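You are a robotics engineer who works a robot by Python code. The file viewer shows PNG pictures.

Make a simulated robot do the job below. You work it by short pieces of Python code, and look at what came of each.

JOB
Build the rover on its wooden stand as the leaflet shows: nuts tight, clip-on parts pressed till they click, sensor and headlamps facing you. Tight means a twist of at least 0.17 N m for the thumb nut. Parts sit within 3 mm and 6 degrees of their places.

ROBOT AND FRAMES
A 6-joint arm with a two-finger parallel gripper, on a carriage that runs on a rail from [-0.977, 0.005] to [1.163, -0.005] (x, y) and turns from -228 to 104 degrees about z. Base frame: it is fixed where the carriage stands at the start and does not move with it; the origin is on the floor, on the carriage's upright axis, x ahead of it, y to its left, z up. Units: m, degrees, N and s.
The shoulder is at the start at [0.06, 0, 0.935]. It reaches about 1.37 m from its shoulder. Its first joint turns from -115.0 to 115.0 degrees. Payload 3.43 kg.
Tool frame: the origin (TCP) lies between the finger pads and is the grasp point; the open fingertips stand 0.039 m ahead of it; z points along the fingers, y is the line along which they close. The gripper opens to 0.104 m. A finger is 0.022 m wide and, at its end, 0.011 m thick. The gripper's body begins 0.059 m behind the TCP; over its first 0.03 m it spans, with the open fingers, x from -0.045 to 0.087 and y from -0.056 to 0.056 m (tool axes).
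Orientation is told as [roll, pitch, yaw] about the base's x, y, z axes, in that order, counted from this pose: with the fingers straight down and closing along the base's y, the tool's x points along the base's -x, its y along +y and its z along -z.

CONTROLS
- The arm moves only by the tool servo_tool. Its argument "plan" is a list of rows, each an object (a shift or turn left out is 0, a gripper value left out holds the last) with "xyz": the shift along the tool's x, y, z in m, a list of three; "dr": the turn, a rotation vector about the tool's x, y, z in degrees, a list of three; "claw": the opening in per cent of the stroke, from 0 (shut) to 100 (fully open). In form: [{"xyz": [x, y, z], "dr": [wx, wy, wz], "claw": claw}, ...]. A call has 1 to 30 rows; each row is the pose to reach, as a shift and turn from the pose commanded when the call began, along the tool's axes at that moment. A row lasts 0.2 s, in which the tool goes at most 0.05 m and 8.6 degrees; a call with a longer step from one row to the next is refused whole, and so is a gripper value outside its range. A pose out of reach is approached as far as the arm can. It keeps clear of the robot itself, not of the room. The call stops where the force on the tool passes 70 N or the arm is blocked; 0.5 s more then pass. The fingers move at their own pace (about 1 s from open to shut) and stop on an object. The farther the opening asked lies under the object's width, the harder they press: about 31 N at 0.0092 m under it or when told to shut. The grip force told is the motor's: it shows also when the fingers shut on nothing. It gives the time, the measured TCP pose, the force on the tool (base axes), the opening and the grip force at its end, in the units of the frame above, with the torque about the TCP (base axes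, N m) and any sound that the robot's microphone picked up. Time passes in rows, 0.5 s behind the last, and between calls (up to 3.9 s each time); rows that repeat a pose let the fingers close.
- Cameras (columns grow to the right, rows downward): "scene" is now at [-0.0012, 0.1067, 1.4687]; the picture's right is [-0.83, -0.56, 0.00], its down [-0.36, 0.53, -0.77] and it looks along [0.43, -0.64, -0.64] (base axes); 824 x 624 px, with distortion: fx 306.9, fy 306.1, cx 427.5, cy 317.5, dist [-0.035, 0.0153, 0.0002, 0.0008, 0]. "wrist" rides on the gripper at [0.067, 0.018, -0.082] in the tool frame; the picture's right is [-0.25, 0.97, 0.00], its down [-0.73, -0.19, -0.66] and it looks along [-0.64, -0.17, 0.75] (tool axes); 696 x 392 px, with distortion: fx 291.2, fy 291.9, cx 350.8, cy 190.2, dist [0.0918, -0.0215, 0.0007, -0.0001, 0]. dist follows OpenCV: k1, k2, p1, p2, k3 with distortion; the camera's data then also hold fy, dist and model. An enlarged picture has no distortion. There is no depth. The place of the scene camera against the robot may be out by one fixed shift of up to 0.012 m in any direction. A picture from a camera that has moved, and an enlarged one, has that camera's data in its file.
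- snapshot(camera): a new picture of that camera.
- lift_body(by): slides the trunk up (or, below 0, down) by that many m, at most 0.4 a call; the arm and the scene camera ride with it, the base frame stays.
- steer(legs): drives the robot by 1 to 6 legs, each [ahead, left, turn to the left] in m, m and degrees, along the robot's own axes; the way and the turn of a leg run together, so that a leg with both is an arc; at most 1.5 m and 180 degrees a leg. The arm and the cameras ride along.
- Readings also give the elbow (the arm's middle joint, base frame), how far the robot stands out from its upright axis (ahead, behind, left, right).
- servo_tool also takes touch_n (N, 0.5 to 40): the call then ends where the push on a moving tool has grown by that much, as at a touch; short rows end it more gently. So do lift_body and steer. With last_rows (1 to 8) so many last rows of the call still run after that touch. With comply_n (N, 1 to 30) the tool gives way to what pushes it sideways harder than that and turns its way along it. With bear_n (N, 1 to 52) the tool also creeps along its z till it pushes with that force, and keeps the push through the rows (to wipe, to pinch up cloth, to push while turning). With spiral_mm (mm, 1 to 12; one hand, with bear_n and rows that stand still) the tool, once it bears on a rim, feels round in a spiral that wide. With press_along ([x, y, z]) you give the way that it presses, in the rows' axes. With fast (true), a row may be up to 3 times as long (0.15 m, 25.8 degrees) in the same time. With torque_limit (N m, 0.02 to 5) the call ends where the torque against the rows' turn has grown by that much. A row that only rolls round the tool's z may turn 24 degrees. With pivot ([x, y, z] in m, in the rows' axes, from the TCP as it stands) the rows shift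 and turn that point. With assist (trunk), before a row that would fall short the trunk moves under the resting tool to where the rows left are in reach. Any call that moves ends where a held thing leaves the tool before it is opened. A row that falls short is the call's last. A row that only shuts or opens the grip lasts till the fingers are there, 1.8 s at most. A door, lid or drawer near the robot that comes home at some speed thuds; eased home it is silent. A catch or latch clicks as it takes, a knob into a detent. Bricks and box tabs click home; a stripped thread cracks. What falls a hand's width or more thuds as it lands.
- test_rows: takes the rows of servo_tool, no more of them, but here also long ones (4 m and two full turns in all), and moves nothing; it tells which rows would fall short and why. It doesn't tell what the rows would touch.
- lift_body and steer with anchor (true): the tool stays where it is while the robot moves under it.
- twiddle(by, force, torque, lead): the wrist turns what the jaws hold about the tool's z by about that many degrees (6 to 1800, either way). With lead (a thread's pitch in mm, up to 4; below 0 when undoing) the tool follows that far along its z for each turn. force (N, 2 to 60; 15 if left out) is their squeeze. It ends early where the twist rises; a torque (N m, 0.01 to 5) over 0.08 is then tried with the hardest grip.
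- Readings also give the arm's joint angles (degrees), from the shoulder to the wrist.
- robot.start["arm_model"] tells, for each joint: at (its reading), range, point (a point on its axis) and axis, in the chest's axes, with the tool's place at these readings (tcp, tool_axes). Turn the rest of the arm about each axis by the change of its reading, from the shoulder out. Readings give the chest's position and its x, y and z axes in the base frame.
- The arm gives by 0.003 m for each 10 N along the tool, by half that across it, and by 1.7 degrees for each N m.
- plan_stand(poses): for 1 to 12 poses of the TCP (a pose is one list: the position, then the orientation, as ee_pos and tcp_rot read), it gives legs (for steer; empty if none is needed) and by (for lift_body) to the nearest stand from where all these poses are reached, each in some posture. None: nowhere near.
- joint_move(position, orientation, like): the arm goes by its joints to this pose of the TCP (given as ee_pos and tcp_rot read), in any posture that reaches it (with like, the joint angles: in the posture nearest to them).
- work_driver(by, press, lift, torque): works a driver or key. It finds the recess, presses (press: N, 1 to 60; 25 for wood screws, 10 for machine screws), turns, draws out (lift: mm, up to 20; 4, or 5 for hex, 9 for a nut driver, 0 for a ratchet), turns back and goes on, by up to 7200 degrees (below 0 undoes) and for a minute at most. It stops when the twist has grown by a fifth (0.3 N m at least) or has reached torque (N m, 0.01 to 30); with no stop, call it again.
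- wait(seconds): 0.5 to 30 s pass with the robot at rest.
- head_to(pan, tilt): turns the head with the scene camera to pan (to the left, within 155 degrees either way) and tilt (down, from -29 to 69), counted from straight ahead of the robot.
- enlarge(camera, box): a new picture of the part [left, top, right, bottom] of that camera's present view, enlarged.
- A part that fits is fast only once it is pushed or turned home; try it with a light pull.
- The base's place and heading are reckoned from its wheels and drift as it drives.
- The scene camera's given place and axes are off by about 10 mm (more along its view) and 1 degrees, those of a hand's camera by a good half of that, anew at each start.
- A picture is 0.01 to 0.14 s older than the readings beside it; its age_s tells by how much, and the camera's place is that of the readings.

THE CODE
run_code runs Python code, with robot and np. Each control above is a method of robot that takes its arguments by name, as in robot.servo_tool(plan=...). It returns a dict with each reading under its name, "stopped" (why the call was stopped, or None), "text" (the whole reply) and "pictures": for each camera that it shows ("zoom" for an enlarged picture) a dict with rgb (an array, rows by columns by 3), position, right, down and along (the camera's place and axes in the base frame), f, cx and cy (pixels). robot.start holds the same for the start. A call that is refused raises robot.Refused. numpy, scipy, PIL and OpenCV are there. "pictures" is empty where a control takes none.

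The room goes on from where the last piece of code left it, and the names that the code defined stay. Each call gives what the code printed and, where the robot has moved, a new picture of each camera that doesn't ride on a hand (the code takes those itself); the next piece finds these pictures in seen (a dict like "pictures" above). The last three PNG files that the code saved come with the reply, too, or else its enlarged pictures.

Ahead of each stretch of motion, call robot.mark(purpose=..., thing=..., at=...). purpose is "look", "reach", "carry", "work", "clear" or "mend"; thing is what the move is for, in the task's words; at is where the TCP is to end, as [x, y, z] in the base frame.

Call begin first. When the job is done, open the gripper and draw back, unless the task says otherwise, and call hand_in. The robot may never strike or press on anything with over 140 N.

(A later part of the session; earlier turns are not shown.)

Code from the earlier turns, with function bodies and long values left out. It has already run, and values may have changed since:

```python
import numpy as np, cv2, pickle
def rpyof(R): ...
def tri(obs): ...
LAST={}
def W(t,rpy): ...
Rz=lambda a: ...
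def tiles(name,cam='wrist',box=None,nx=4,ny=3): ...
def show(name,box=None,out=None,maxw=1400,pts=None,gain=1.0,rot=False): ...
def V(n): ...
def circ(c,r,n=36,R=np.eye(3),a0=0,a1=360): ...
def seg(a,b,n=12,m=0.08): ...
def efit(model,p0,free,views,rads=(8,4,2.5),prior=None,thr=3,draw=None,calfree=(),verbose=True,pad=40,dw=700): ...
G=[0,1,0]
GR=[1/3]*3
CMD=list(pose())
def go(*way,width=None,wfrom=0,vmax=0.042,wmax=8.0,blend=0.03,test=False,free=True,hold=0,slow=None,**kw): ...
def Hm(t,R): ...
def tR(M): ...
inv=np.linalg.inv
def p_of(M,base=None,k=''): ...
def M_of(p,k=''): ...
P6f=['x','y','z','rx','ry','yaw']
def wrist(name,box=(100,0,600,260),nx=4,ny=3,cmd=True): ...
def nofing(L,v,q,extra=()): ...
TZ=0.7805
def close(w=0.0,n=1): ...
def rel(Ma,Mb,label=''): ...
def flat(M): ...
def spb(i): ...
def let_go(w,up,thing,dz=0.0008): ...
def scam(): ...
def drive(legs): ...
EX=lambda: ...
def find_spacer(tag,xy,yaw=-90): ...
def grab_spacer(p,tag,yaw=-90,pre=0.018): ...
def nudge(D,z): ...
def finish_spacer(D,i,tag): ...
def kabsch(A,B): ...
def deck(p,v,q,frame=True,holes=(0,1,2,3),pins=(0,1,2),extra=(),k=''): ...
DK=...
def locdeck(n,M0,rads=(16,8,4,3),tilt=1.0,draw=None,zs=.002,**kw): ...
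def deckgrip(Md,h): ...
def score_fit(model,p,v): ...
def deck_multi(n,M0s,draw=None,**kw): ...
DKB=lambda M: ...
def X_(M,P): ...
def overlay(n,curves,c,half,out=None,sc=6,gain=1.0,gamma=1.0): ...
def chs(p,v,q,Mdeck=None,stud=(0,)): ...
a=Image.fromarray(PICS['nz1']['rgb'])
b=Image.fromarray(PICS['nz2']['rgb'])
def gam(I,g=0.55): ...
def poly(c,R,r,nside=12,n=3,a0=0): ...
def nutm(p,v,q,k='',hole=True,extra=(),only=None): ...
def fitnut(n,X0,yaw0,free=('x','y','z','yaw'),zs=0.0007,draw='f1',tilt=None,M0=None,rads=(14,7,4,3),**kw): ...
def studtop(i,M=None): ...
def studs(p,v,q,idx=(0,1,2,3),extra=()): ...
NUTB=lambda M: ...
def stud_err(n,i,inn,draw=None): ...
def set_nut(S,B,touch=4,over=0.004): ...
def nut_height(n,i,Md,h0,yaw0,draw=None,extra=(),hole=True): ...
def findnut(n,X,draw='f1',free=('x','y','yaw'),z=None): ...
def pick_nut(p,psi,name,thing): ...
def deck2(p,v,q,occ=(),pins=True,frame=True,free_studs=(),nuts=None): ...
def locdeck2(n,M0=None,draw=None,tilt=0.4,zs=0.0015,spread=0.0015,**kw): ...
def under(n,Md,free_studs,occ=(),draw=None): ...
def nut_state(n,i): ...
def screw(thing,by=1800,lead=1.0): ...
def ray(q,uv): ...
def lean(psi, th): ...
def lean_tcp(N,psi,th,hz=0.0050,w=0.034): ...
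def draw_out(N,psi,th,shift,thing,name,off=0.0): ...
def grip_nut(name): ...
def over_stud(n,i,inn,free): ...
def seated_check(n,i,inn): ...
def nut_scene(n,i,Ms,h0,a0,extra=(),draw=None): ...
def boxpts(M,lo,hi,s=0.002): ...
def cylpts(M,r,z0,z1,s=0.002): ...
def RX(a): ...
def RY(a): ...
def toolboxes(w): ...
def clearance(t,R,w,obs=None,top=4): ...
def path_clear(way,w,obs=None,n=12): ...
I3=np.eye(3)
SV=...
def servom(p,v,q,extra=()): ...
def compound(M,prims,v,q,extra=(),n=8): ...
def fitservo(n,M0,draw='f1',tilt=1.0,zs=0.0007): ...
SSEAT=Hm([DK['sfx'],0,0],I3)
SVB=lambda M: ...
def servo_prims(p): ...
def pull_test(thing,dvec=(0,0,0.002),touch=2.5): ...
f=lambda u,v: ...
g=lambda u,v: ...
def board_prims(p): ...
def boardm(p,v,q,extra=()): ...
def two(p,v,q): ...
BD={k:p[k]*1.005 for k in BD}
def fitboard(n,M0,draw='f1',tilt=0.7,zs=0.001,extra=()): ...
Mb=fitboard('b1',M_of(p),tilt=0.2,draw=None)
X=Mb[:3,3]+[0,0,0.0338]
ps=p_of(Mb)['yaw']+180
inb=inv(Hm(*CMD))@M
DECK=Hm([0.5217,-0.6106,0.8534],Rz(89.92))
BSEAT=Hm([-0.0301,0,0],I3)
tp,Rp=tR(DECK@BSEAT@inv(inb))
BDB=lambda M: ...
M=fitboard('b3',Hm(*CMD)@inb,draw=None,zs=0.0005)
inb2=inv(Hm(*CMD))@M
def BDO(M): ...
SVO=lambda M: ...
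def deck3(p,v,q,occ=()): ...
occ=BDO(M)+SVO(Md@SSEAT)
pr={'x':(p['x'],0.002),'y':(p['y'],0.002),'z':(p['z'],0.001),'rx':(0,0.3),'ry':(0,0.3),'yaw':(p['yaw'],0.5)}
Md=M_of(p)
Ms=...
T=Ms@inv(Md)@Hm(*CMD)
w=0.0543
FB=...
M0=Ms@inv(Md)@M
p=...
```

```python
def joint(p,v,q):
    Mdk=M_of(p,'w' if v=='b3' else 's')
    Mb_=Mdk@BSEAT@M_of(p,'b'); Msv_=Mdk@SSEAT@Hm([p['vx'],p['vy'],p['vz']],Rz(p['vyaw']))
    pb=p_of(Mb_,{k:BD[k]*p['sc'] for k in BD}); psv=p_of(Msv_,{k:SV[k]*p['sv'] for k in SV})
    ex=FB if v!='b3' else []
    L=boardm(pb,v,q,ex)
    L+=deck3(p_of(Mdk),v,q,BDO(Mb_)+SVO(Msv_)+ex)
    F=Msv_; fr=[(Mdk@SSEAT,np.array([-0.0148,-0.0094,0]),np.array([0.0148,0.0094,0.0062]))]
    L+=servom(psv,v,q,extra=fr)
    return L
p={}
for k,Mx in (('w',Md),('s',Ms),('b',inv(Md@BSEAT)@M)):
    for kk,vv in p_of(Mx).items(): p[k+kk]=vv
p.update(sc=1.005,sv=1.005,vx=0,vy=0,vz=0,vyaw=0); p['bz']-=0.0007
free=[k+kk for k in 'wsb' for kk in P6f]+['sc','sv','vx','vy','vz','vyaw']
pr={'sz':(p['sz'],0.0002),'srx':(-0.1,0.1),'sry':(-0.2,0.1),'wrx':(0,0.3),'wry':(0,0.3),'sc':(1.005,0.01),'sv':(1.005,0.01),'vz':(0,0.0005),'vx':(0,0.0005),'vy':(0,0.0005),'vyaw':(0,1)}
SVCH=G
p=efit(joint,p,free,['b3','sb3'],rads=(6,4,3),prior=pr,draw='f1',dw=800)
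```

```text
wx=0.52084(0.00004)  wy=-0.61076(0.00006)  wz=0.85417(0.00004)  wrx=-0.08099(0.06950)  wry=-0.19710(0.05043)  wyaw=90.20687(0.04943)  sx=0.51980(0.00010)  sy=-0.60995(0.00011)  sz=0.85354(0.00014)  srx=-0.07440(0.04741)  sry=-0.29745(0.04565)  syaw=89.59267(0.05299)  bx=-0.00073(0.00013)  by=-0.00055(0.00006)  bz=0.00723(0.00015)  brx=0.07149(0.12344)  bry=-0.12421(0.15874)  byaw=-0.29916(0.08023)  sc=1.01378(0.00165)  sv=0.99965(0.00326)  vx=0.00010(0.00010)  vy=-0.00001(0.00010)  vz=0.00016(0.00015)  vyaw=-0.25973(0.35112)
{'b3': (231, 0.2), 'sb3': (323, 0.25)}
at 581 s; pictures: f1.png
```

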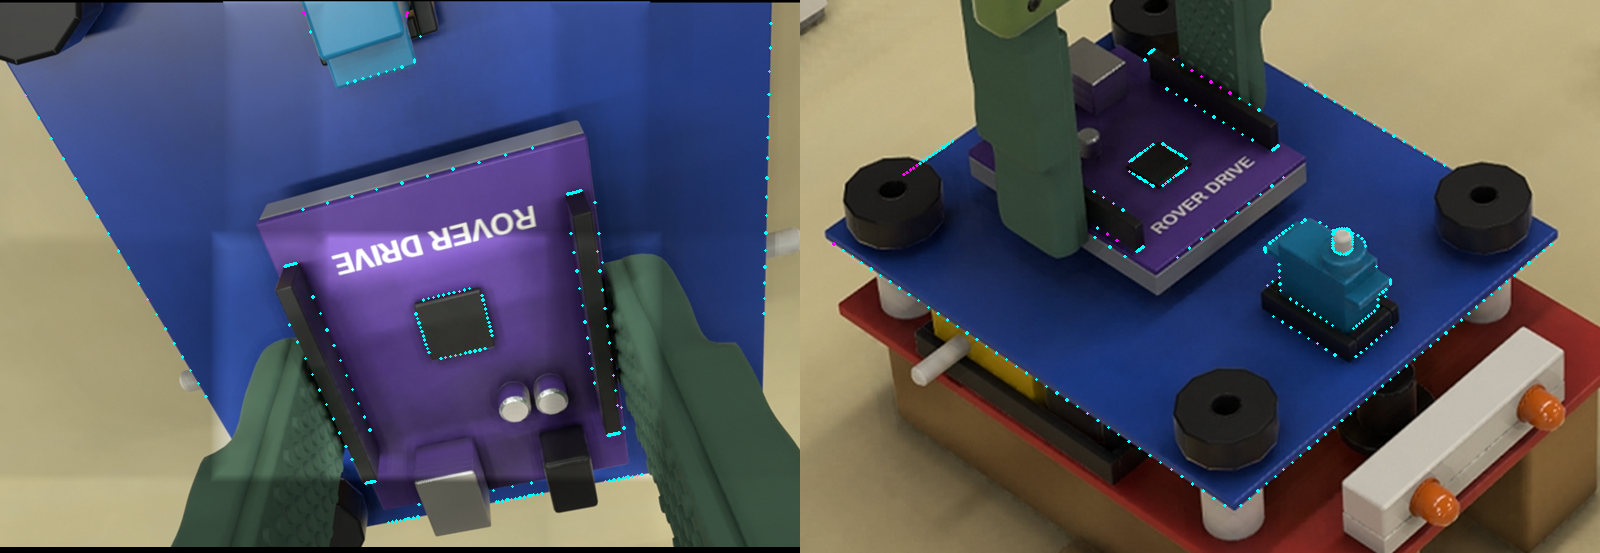

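```python
BD={k:BD[k]*p['sc'] for k in BD}
JP=dict(p)
t,R=CMD[0].copy(),CMD[1].copy(); zs_=t[2]-0.0072
d=np.array([-0.0005,0.0010,0]); R2=Rz(0.3)@R
robot.mark(purpose='work',thing='purple board',at=[float(t[0]+d[0]),float(t[1]+d[1]),float(zs_)])
r=go(W(t+d,R2),W(t+d+[0,0,-0.002],R2),W([t[0]+d[0],t[1]+d[1],zs_-0.005],R2),vmax=0.002,blend=0.0003,touch_n=12,free=False)
print('above seat mm',(CMD[0][2]-zs_)*1000)
wrist('b4',box=(0,0,696,300),nx=5,ny=3)
tiles('sb4','scene',box=(352,328,428,392),nx=1,ny=1); show('sb4',out='b')
def board_off(nw,ns,bz0):
    global FB
    def jm(p,v,q):
        Mdk=M_of(p,'w' if v==nw else 's')
        Mb_=Mdk@BSEAT@M_of(p,'b'); Msv_=Mdk@SSEAT
        ex=FB if v!=nw else []
        L=boardm(p_of(Mb_,BD),v,q,ex)+deck3(p_of(Mdk),v,q,BDO(Mb_)+SVO(Msv_)+ex)
        return L+servom(p_of(Msv_,SV),v,q,extra=[(Mdk@SSEAT,np.array([-0.0148,-0.0094,0]),np.array([0.0148,0.0094,0.0062]))])
    p=dict(JP); p.update(bx=0,by=0,bz=bz0,byaw=0)
    T=M_of(p,'s')@inv(M_of(p,'w'))@Hm(*CMD); w=LAST['grip_width']
    FB=[(T,np.array([-0.013,s*w/2 if s>0 else -w/2-0.019,-0.06]),np.array([0.013,w/2+0.019 if s>0 else -w/2,0.032])) for s in (1,-1)]
    pr={'sz':(p['sz'],0.0002),'srx':(-0.1,0.1),'sry':(-0.25,0.1),'wrx':(0,0.3),'wry':(0,0.3)}
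    return efit(jm,p,[k+kk for k in 'wsb' for kk in P6f],[nw,ns],rads=(12,8,5,3),prior=pr,draw='f1',dw=800)
pq=board_off('b4','sb4',max(0,CMD[0][2]-zs_))
```

```text
t 583.0 pos [ 0.5214 -0.6424  0.8902] rpy [ -0.26  -0.05 -89.98] F [-0.3, 0.0, 0.3] T [0.03, 0.0, 0.02] w 0.0543 gf 30.8 J [-10.0, 32.5, 0.0, 120.2, -0.3, 27.1, -26.8] stop stopped in row 8: the force on the tool changed by as much as was asked; the commanded pose now lies on the row's line, as far along as the tool got ["joints allow a turn about the tool's z of: [200.0, -140.0]", 'heard: snap', "stopped in row 8: the force on the tool changed by as much as was asked; the commanded pose now lies on the row's line, as far along as the tool got"]
   meas-cmd mm [ 0.4  -2.27  4.81] deg [ 0.42 -0.02 -0.06]
   cmd now [ 0.521  -0.6402  0.8894]
above seat mm -0.9982225470926975
b scale 1.6949 box (0, 0, 698, 590) (590, 698, 3)
wx=0.52114(0.00002)  wy=-0.61021(0.00002)  wz=0.85327(0.00004)  wrx=0.14139(0.03180)  wry=0.07482(0.02297)  wyaw=89.91594(0.03250)  sx=0.51983(0.00010)  sy=-0.60978(0.00011)  sz=0.85338(0.00013)  srx=-0.09609(0.04654)  sry=-0.34200(0.03639)  syaw=89.56838(0.04655)  bx=-0.00031(0.00006)  by=0.00010(0.00004)  bz=-0.00021(0.00006)  brx=-0.11089(0.10198)  bry=-0.41808(0.10655)  byaw=0.28047(0.07068)
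{'b4': (236, 0.16), 'sb4': (331, 0.23)}
at 583 s; pictures: scene, b.png, f1.png
```

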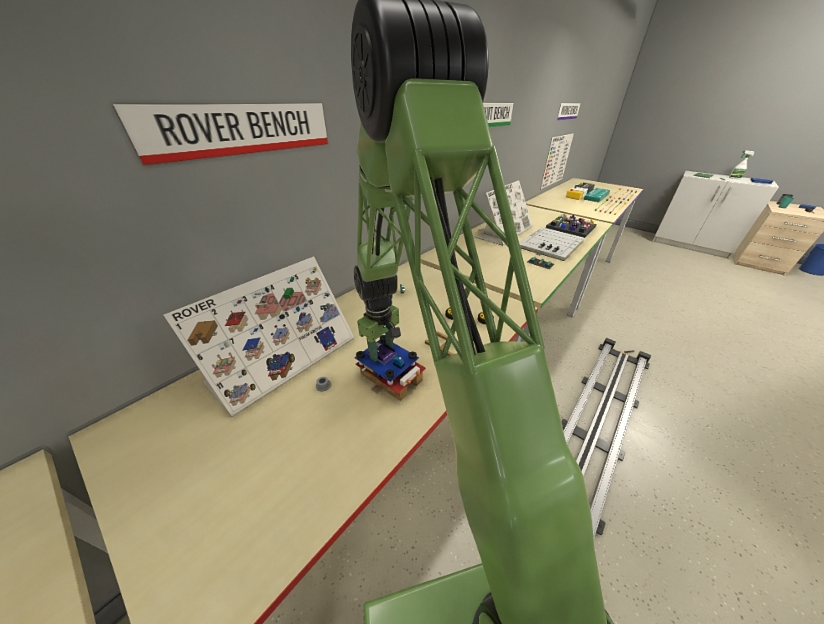

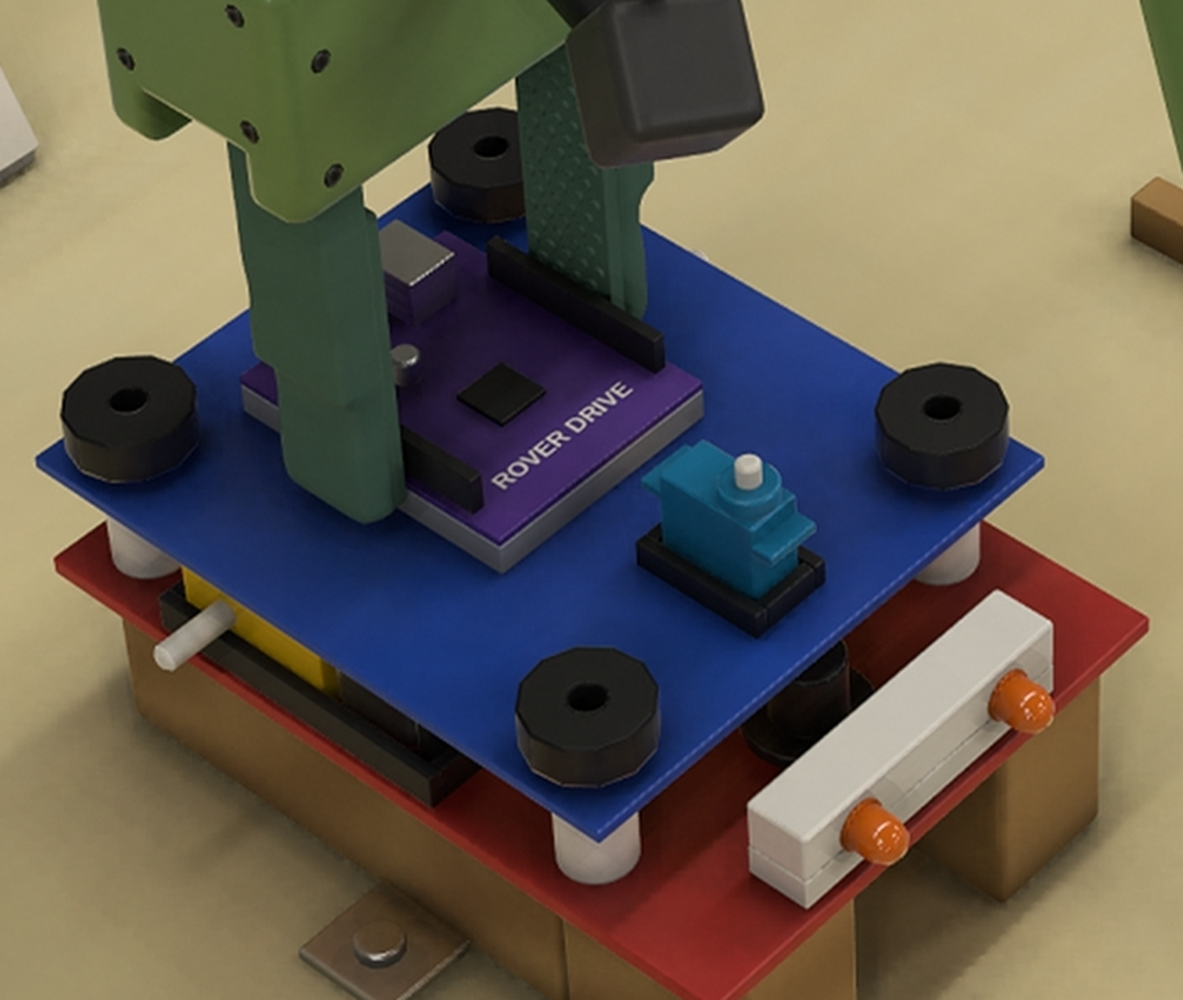

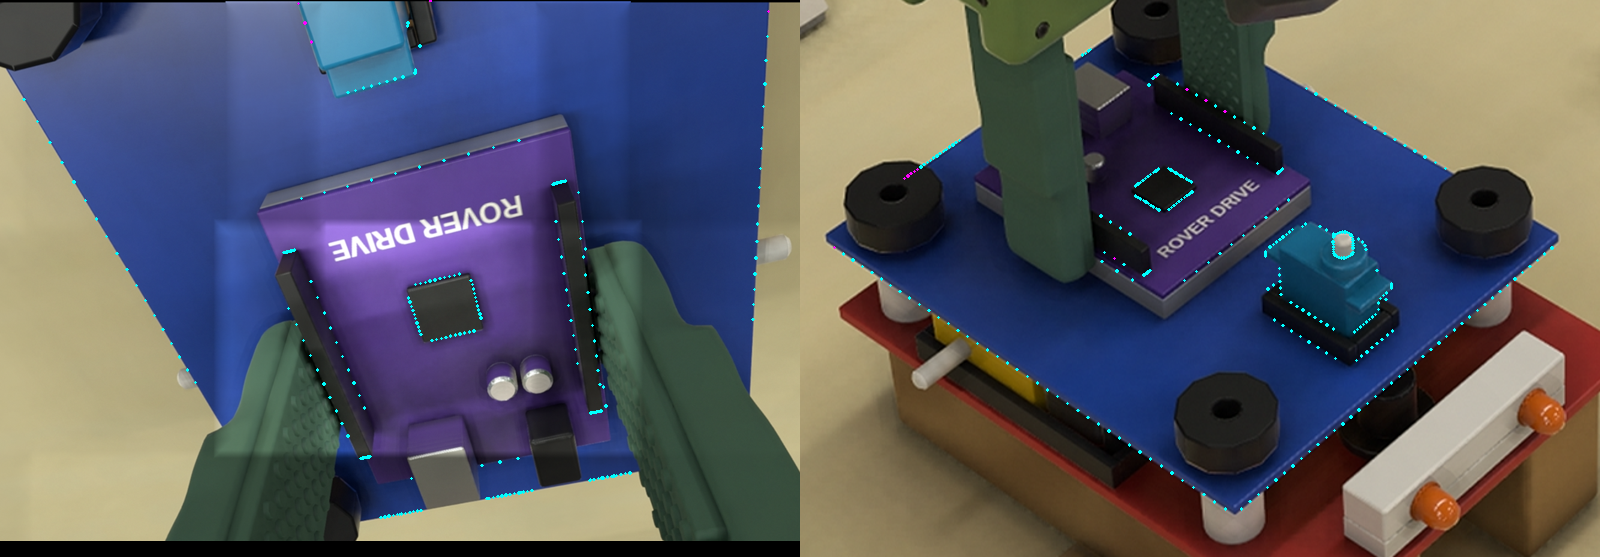

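```python
r=pull_test('purple board',(0,0,0.0024))
tiles('ss0','scene',box=(394,279,412,299),nx=1,ny=1); show('ss0',out='b',maxw=700)
show('v1',box=(1720,120,2360,500),out='a',maxw=1100,gain=1.3)
show('h53f',box=(590,700,850,1000),out='o1',maxw=800,gain=1.3)
```

```text
t 583.9 pos [ 0.5201 -0.6415  0.8896] rpy [ -0.24  -0.32 -90.03] F [-0.5, 0.8, 0.0] T [-0.01, 0.01, 0.0] w 0.0543 gf 30.5 J [-9.9, 32.5, 0.0, 120.3, -0.1, 26.9, -27.0] stop stopped in row 2: the force on the tool changed by as much as was asked; the commanded pose now lies on the row's line, as far along as the tool got ["joints allow a turn about the tool's z of: [200.0, -140.0]", "stopped in row 2: the force on the tool changed by as much as was asked; the commanded pose now lies on the row's line, as far along as the tool got"]
   meas-cmd mm [-0.93 -1.35 -2.18] deg [ 0.14 -0.04 -0.11]
   cmd now [ 0.521  -0.6402  0.8894]
pulled mm [0. 0. 0.]
b scale 2.5455 box (0, 0, 275, 306) (306, 275, 3)
a scale 1.7188 box (1720, 120, 2360, 500) (1143, 2522, 3)
o1 scale 3.0769 box (590, 700, 850, 1000) (1134, 2279, 3)
at 584 s; pictures: scene, b.png, a.png, o1.png
```

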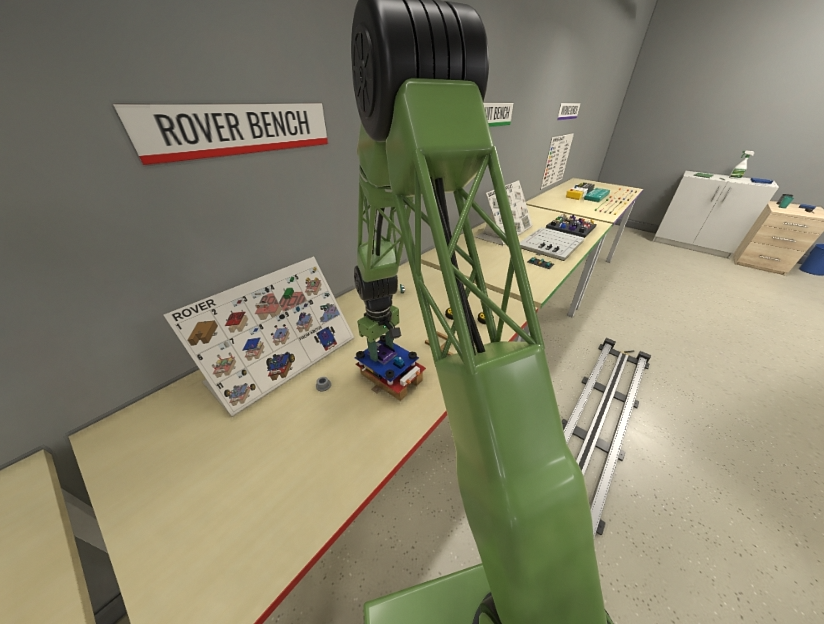

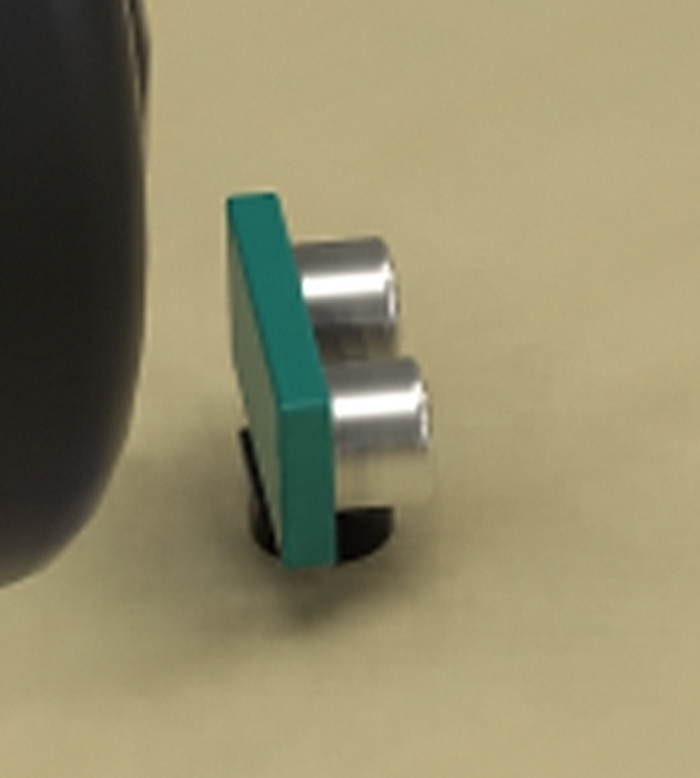

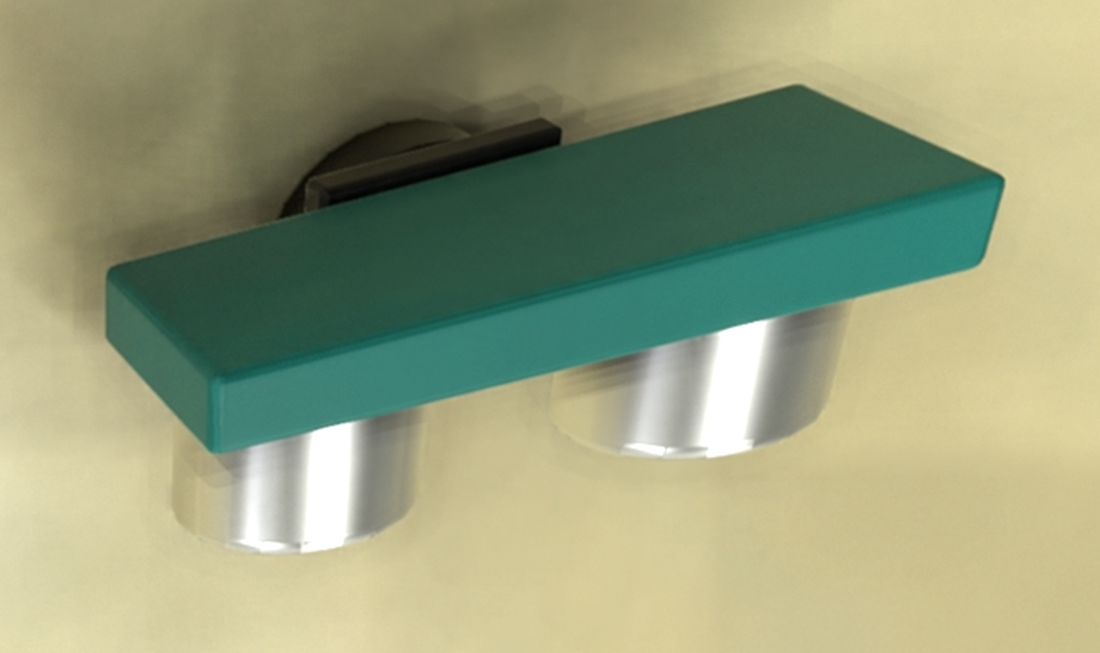

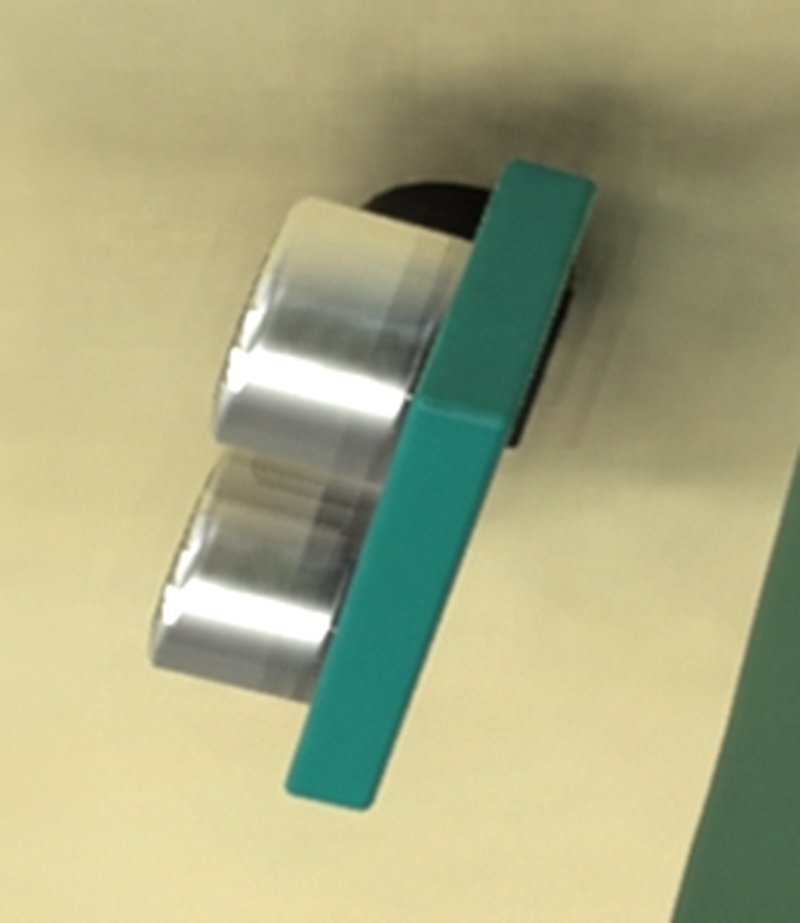

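```python
SN={'px0':-0.007,'px1':-0.0018,'pb':0.0225,'pz0':0.009,'pz1':0.029,'kr':0.0075,'kh':0.007,'er':0.0079,'ey':0.013,'ex':0.0095}
def sensor_prims(p):
    zc=(p['pz0']+p['pz1'])/2
    P=[('b',(p['px0'],-p['pb'],p['pz0']),(p['px1'],p['pb'],p['pz1']),[1,-0.3,-0.3],1),('c',np.eye(4),p['kr'],0,p['kh'],SKCH,0),
       ('b',(-0.0078,-0.0075,p['kh']),(-0.001,0.0075,p['pz0']+0.001),None,0)]
    for s in (1,-1): P.append(('c',Hm([0,s*p['ey'],zc],RY(90)),p['er'],p['px1'],p['ex'],None,0))
    return P
SKCH=GR
def sensorm(p,v,q,extra=()): return compound(M_of(p),sensor_prims(p),v,q,extra,n=12)
X,res=None,None
a=tri([('v1',(1720+215/1.7188,120+450/1.7188)),('h53f',(590+412/3.0769,700+398/3.0769))]); print(a)
b=tri([('v1',(1720+985/1.7188,120+262/1.7188)),('h53f',(590+288/3.0769,700+792/3.0769))]); print(b)
```

```text
Traceback (most recent call last):
  File "code188", line 11, in <module>
    a=tri([('v1',(1720+215/1.7188,120+450/1.7188)),('h53f',(590+412/3.0769,700+398/3.0769))]); print(a)
  File "code144", line 3, in ray
    d=np.array(q['along'])+np.array(q['right'])*(uv[0]-q['cx'])/q['f']+np.array(q['down'])*(uv[1]-q['cy'])/q['f']; return q['position'],d/np.linalg.norm(d)
               ~^^^^^^^^^
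TypeError: string indices must be integers, not 'str'
at 584 s; pictures: none, as the robot has not moved
```

```python
def ray(q,uv):
    if isinstance(q,str): q=V(q)
    d=np.array(q['along'])+np.array(q['right'])*(uv[0]-q['cx'])/q['f']+np.array(q['down'])*(uv[1]-q['cy'])/q['f']
    return np.array(q['position']),d/np.linalg.norm(d)
def tri2(obs):
    A=np.zeros((3,3)); b=np.zeros(3)
    for n,uv in obs:
        o,d=ray(n,uv); P=np.eye(3)-np.outer(d,d); A+=P; b+=P@o
    return np.linalg.solve(A,b)
a=tri2([('v1',(1720+215/1.7188,120+450/1.7188)),('h53f',(590+412/3.0769,700+398/3.0769))])
b=tri2([('v1',(1720+985/1.7188,120+262/1.7188)),('h53f',(590+288/3.0769,700+792/3.0769))]); print(a,b,np.linalg.norm(a-b))
u=(a-b); yaw=np.degrees(np.arctan2(u[1],u[0]))+90; print(yaw)
c=(a+b)/2; ex=np.array([np.cos(np.radians(yaw)),np.sin(np.radians(yaw)),0]); o=c+ex*0.0018; o[2]=TZ-0.0007
SN['pz1']=c[2]-o[2]; SN['pz0']=SN['pz1']-0.020; print(SN)
p=p_of(Hm(o,Rz(yaw)),SN); p.update(ax=0,ay=0,az=0,bx=0,by=0,bz=0)
def m3(p,v,q):
    pp=dict(p); k={'h53f':'a','ss0':'b'}.get(v)
    if k:
        for c_ in 'xyz': pp[c_]=p[c_]+p[k+c_]
    return sensorm(pp,v,q)
p0=efit(m3,p,['bx','by'],['ss0'],rads=(12,8,5),verbose=False)
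pr={k:(SN[k],0.0015) for k in SN}; pr.update(z=(TZ-0.0007,0.0005),ax=(0,0.001),ay=(0,0.001),az=(0,0.0007),bx=(0,0.003),by=(0,0.003),bz=(0,0.0007))
p=efit(m3,p0,['x','y','z','yaw','ax','ay','az','bx','by','bz','px0','px1','pb','pz0','pz1','kr'],['v1','h53f','ss0'],rads=(12,8,5,3),prior={k:v for k,v in pr.items() if k not in ('kh','er','ey','ex')},draw='f1',dw=520)
```

```text
[ 0.1554 -0.8915  0.8089] [ 0.1267 -0.9257  0.8096] 0.04468534692137204
140.01594747822895
{'px0': -0.007, 'px1': -0.0018, 'pb': 0.0225, 'pz0': np.float64(0.00944839422487655), 'pz1': np.float64(0.02944839422487655), 'kr': 0.0075, 'kh': 0.007, 'er': 0.0079, 'ey': 0.013, 'ex': 0.0095}
x=0.13974(0.00020)  y=-0.90749(0.00004)  z=0.77969(0.00027)  yaw=139.57070(0.08873)  ax=0.00032(0.00019)  ay=-0.00030(0.00026)  az=-0.00010(0.00021)  bx=-0.00088(0.00057)  by=0.00308(0.00059)  bz=-0.00008(0.00044)  px0=-0.00678(0.00006)  px1=-0.00129(0.00006)  pb=0.02258(0.00006)  pz0=0.00914(0.00013)  pz1=0.02958(0.00014)  kr=0.00788(0.00008)
{'v1': (74, 0.2), 'h53f': (77, 0.29), 'ss0': (83, 0.24)}
at 584 s; pictures: f1.png
```

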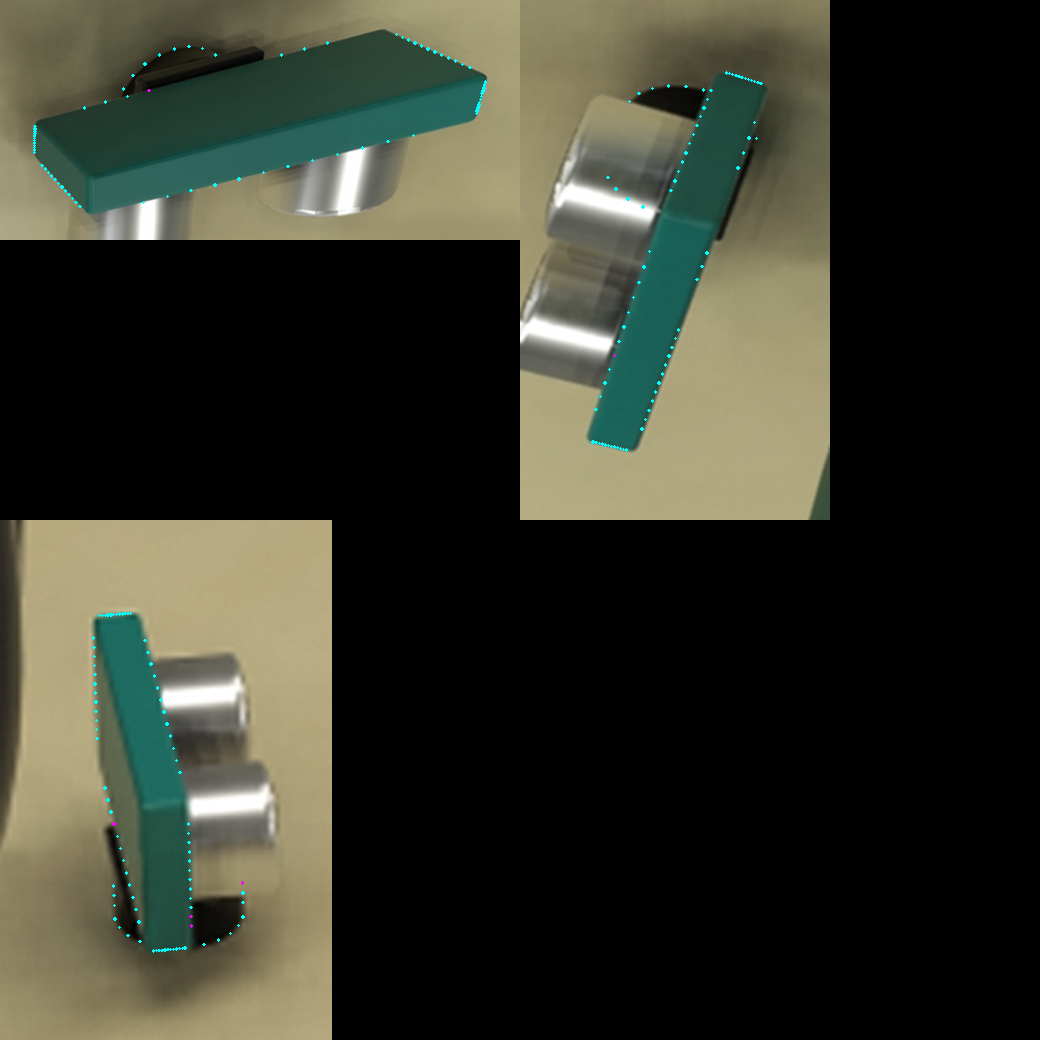

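```python
SN.update({k:p[k] for k in SN}); Msn=M_of(p)
wp=let_go(0.061,0.030,'purple board')
X=X_(Msn,[-0.003,0,0.0395])[0]
robot.mark(purpose='reach',thing='ultrasonic sensor',at=[float(v) for v in X])
r=go(wp,W([0.33,-0.775,0.925],-65),W([X[0]+0.008,X[1]+0.006,0.89],-42),W(X+[0,0,0.036],-40.4),width=0.058,blend=0.02)
wrist('u1',box=(150,0,550,260),nx=3,ny=2); show('u1',out='a',maxw=1100)
def fitsensor(n,M0,draw='f1',tilt=0.7,zs=0.001,extra=(),geo=()):
    p=p_of(M0,SN); m=lambda p,v,q:sensorm(p,v,q,extra)
    pr={'x':(p['x'],0.002),'y':(p['y'],0.002),'z':(p['z'],zs),'rx':(p['rx'],tilt),'ry':(p['ry'],tilt),'yaw':(p['yaw'],1.0)}
    pr.update({k:(SN[k],0.0003) for k in geo})
    p=efit(m,p,['x','y'],[n],rads=(20,12,8),prior={k:pr[k] for k in 'xy'},verbose=False)
    p=efit(m,p,P6f+list(geo),[n],rads=(6,4,3),prior=pr,draw=draw,dw=700)
    return M_of(p),p
M,pp=fitsensor('u1',Msn,tilt=0.2)
```

```text
t 584.4 pos [ 0.5221 -0.6408  0.8915] rpy [ -0.26  -0.33 -89.94] F [0.9, -0.4, -0.3] T [-0.03, 0.01, 0.01] w 0.0614 gf 0.0 J [-9.9, 32.4, 0.0, 120.3, -0.1, 27.0, -27.0] stop None ["joints allow a turn about the tool's z of: [200.0, -140.0]"]
t 587.6 pos [ 0.1405 -0.9108  0.8554] rpy [  0.13  -0.36 -40.34] F [0.0, -0.2, 0.3] T [-0.04, -0.08, -0.02] w 0.0576 gf 0.0 J [1.5, 65.6, 0.0, 43.6, 0.3, 70.9, -88.2] stop None ["joints allow a turn about the tool's z of: [260.0, -80.0]"]
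   meas-cmd mm [-1.55 -1.38  0.17] deg [-0.14 -0.36  0.06]
a scale 0.9516 box (0, 0, 1156, 760) (760, 1156, 3)
x=0.13883(0.00006)  y=-0.90688(0.00007)  z=0.77928(0.00014)  rx=0.14094(0.12239)  ry=0.10690(0.11773)  yaw=139.60213(0.24240)
{'u1': (70, 0.24)}
at 588 s; pictures: scene, a.png, f1.png
```

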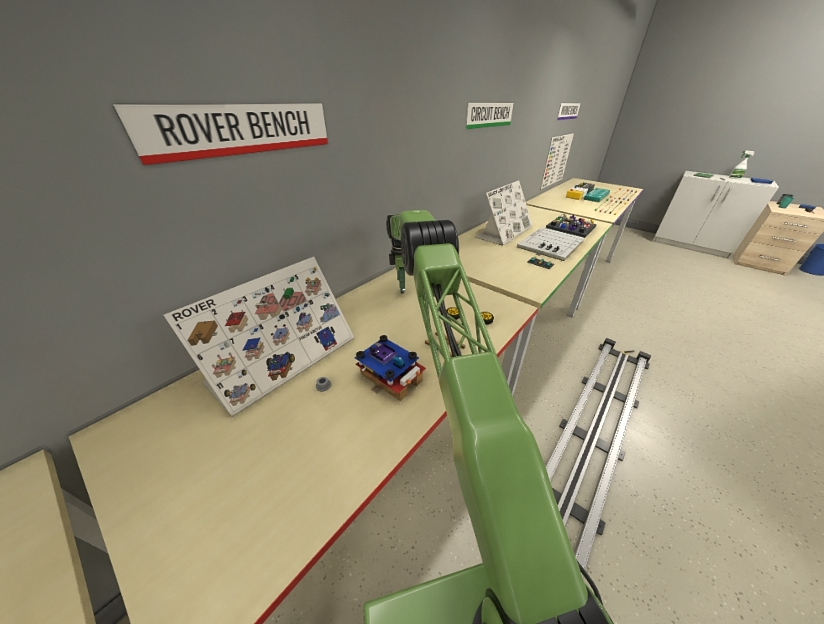

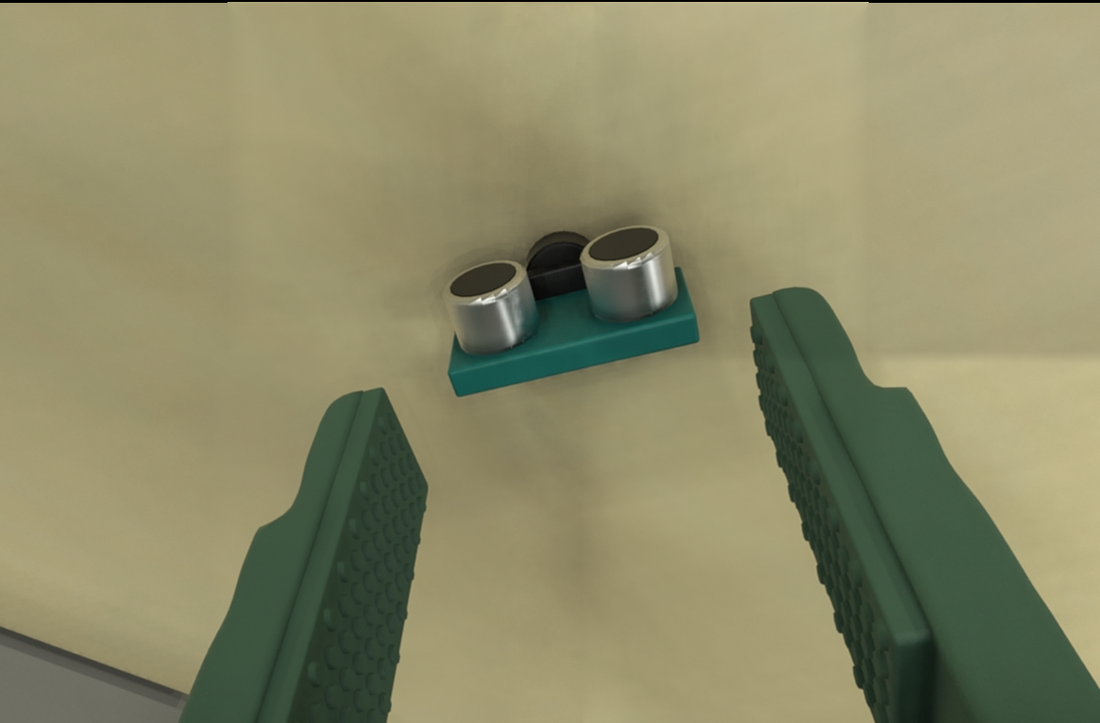

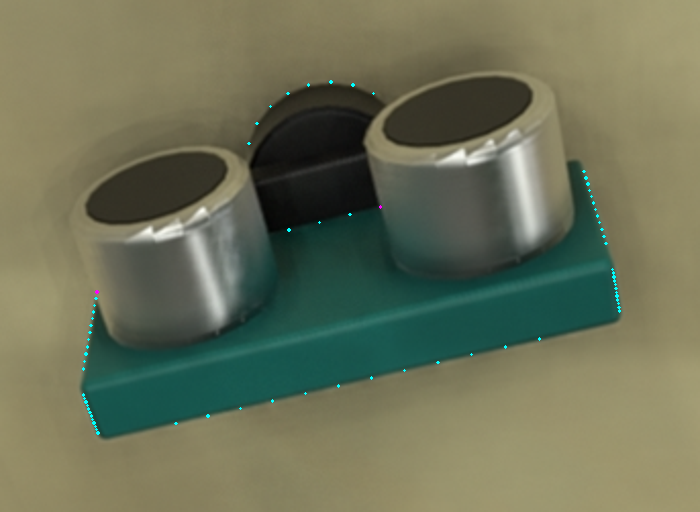

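```python
SN.update(dr_=0.0061,ez=0.0194)
def sensorm(p,v,q,extra=()):
    M=M_of(p); L=compound(M,sensor_prims(p),v,q,extra,n=12)
    if (q['position']-M[:3,3])@M[:3,0]>0.03 and (q['position']-M[:3,3])@M[:3,0]>0.3*np.linalg.norm(q['position']-M[:3,3]):
        E=[]
        for s in (1,-1):
            X,T,N=circ(X_(M,[p['ex'],s*p['ey'],p['ez']])[0],p['dr_'],n=20,R=M[:3,:3]@RY(90)); E.append((X,T,np.ones(len(X),bool),GR,0))
        L+=nofing(E,v,q,extra=extra)
    return L
p=dict(pp); p.update(dr_=0.0061,ez=0.0194)
p=efit(sensorm,p,['ex','ey','dr_'],['u1'],rads=(8,5,3),prior={'ex':(0.0098,0.002),'ey':(0.013,0.001),'dr_':(0.006,0.001)})
SN.update({k:p[k] for k in ('ex','ey','dr_')})
X=X_(flat(M),[-0.003,0,0.0398])[0]; ps=pp['yaw']-180
robot.mark(purpose='reach',thing='ultrasonic sensor',at=[float(v) for v in X])
go(W(X+[0,0,0.022],ps),W(X,ps),vmax=0.012,blend=0.004,width=0.054)
close(0.0)
wrist('u2',box=(220,40,480,240),nx=2,ny=2)
M2,p2=fitsensor('u2',M,tilt=1.5); insn=inv(Hm(*CMD))@M2; print(insn)
```

```text
ex=0.00983(0.00003)  ey=0.01290(0.00005)  dr_=0.00632(0.00004)
{'u1': (110, 0.25)}
t 589.0 pos [ 0.1396 -0.911   0.8206] rpy [  0.08  -0.31 -40.38] F [0.6, 0.2, 0.0] T [0.01, 0.03, 0.01] w 0.0538 gf 0.0 J [1.5, 66.9, 0.0, 45.0, 0.3, 68.1, -88.3] stop None ["joints allow a turn about the tool's z of: [260.0, -80.0]"]
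   meas-cmd mm [-1.47 -2.13  1.55] deg [-0.15 -0.29  0.02]
t 590.1 pos [ 0.1396 -0.9109  0.8207] rpy [  0.06  -0.32 -40.38] F [-0.6, 0.2, -0.2] T [0.04, 0.01, 0.0] w 0.0459 gf 30.7 J [1.5, 66.9, 0.0, 45.0, 0.3, 68.1, -88.3] stop None ['mean force: [-0.09, 0.17, 0.13]', "joints allow a turn about the tool's z of: [260.0, -80.0]"]
x=0.13858(0.00006)  y=-0.90654(0.00009)  z=0.77911(0.00011)  rx=0.46973(0.18382)  ry=0.07525(0.12589)  yaw=139.48824(0.13371)
{'u2': (86, 0.35)}
[[ 1.      0.002   0.0013  0.0034]
 [ 0.002  -1.      0.0082  0.0001]
 [ 0.0013 -0.0082 -1.      0.04  ]
 [ 0.      0.      0.      1.    ]]
at 590 s; pictures: scene, f1.png
```

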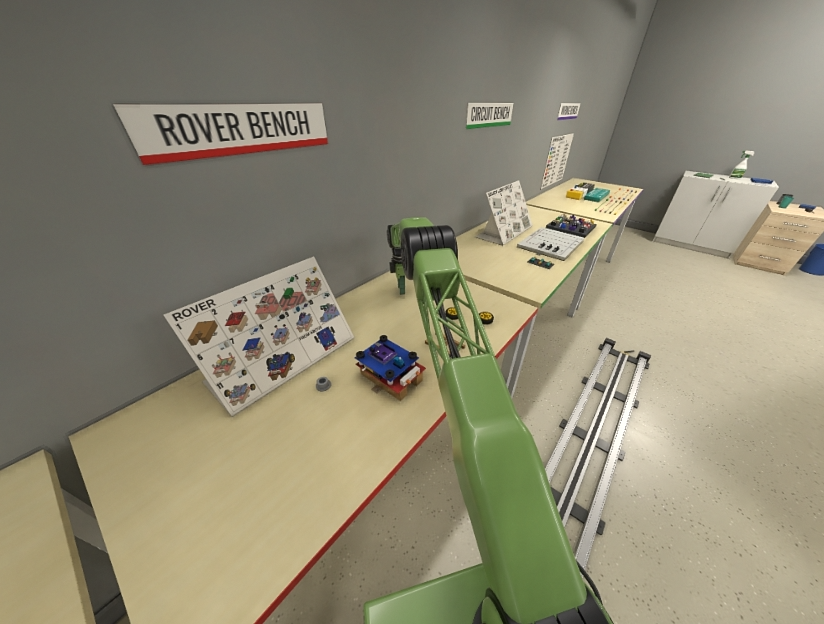

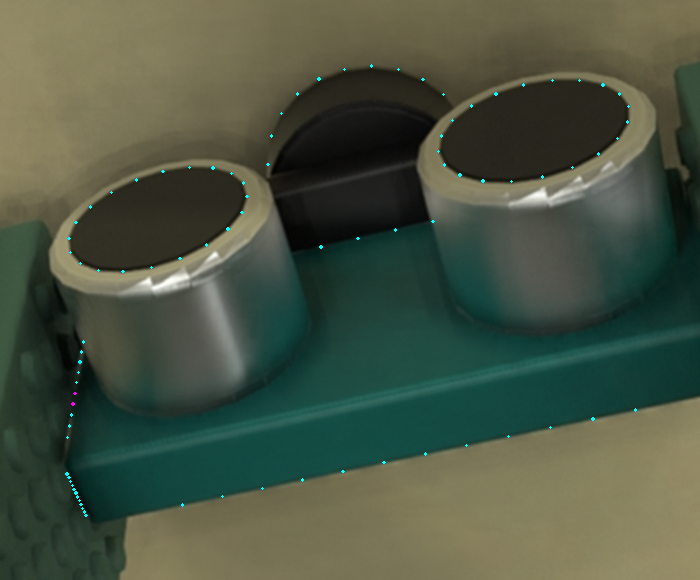

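```python
DECK=Hm([0.5214,-0.6105,0.8537],Rz(89.95)); USEAT=SSEAT@Hm([SV['sx'],0,SV['h']+SV['bh']],I3)
tp,Rp=tR(DECK@USEAT@inv(insn)); print(tp,rpyof(Rp))
robot.mark(purpose='carry',thing='ultrasonic sensor',at=[float(v) for v in tp])
r=go(W(CMD[0]+[0.008,0.008,0.05],-42),W([0.33,-0.745,0.945],-65),W([0.495,-0.592,0.953],-88),W(tp+[0,0,0.027],Rp),W(tp+[0,0,0.009],Rp),blend=0.015)
wrist('u3',box=(0,0,696,300),nx=5,ny=3); show('u3',out='a')
tiles('su3','scene',box=(352,328,428,392),nx=1,ny=1); show('su3',out='b')
```

```text
[ 0.521  -0.5729  0.9201] [  0.4699   0.0743 -89.9355]
t 593.7 pos [ 0.5212 -0.5737  0.9282] rpy [  0.27  -0.07 -89.88] F [0.2, -0.8, 0.1] T [-0.05, 0.04, -0.04] w 0.0459 gf 30.3 J [-6.9, 26.7, 0.0, 126.0, 0.8, 27.4, -31.0] stop None ["joints allow a turn about the tool's z of: [200.0, -140.0]"]
   meas-cmd mm [ 0.15 -0.77 -0.94] deg [-0.15  0.2   0.06]
a scale 0.5551 box (0, 0, 2522, 1143) (1143, 2522, 3)
b scale 1.6949 box (0, 0, 698, 590) (590, 698, 3)
at 594 s; pictures: scene, a.png, b.png
```

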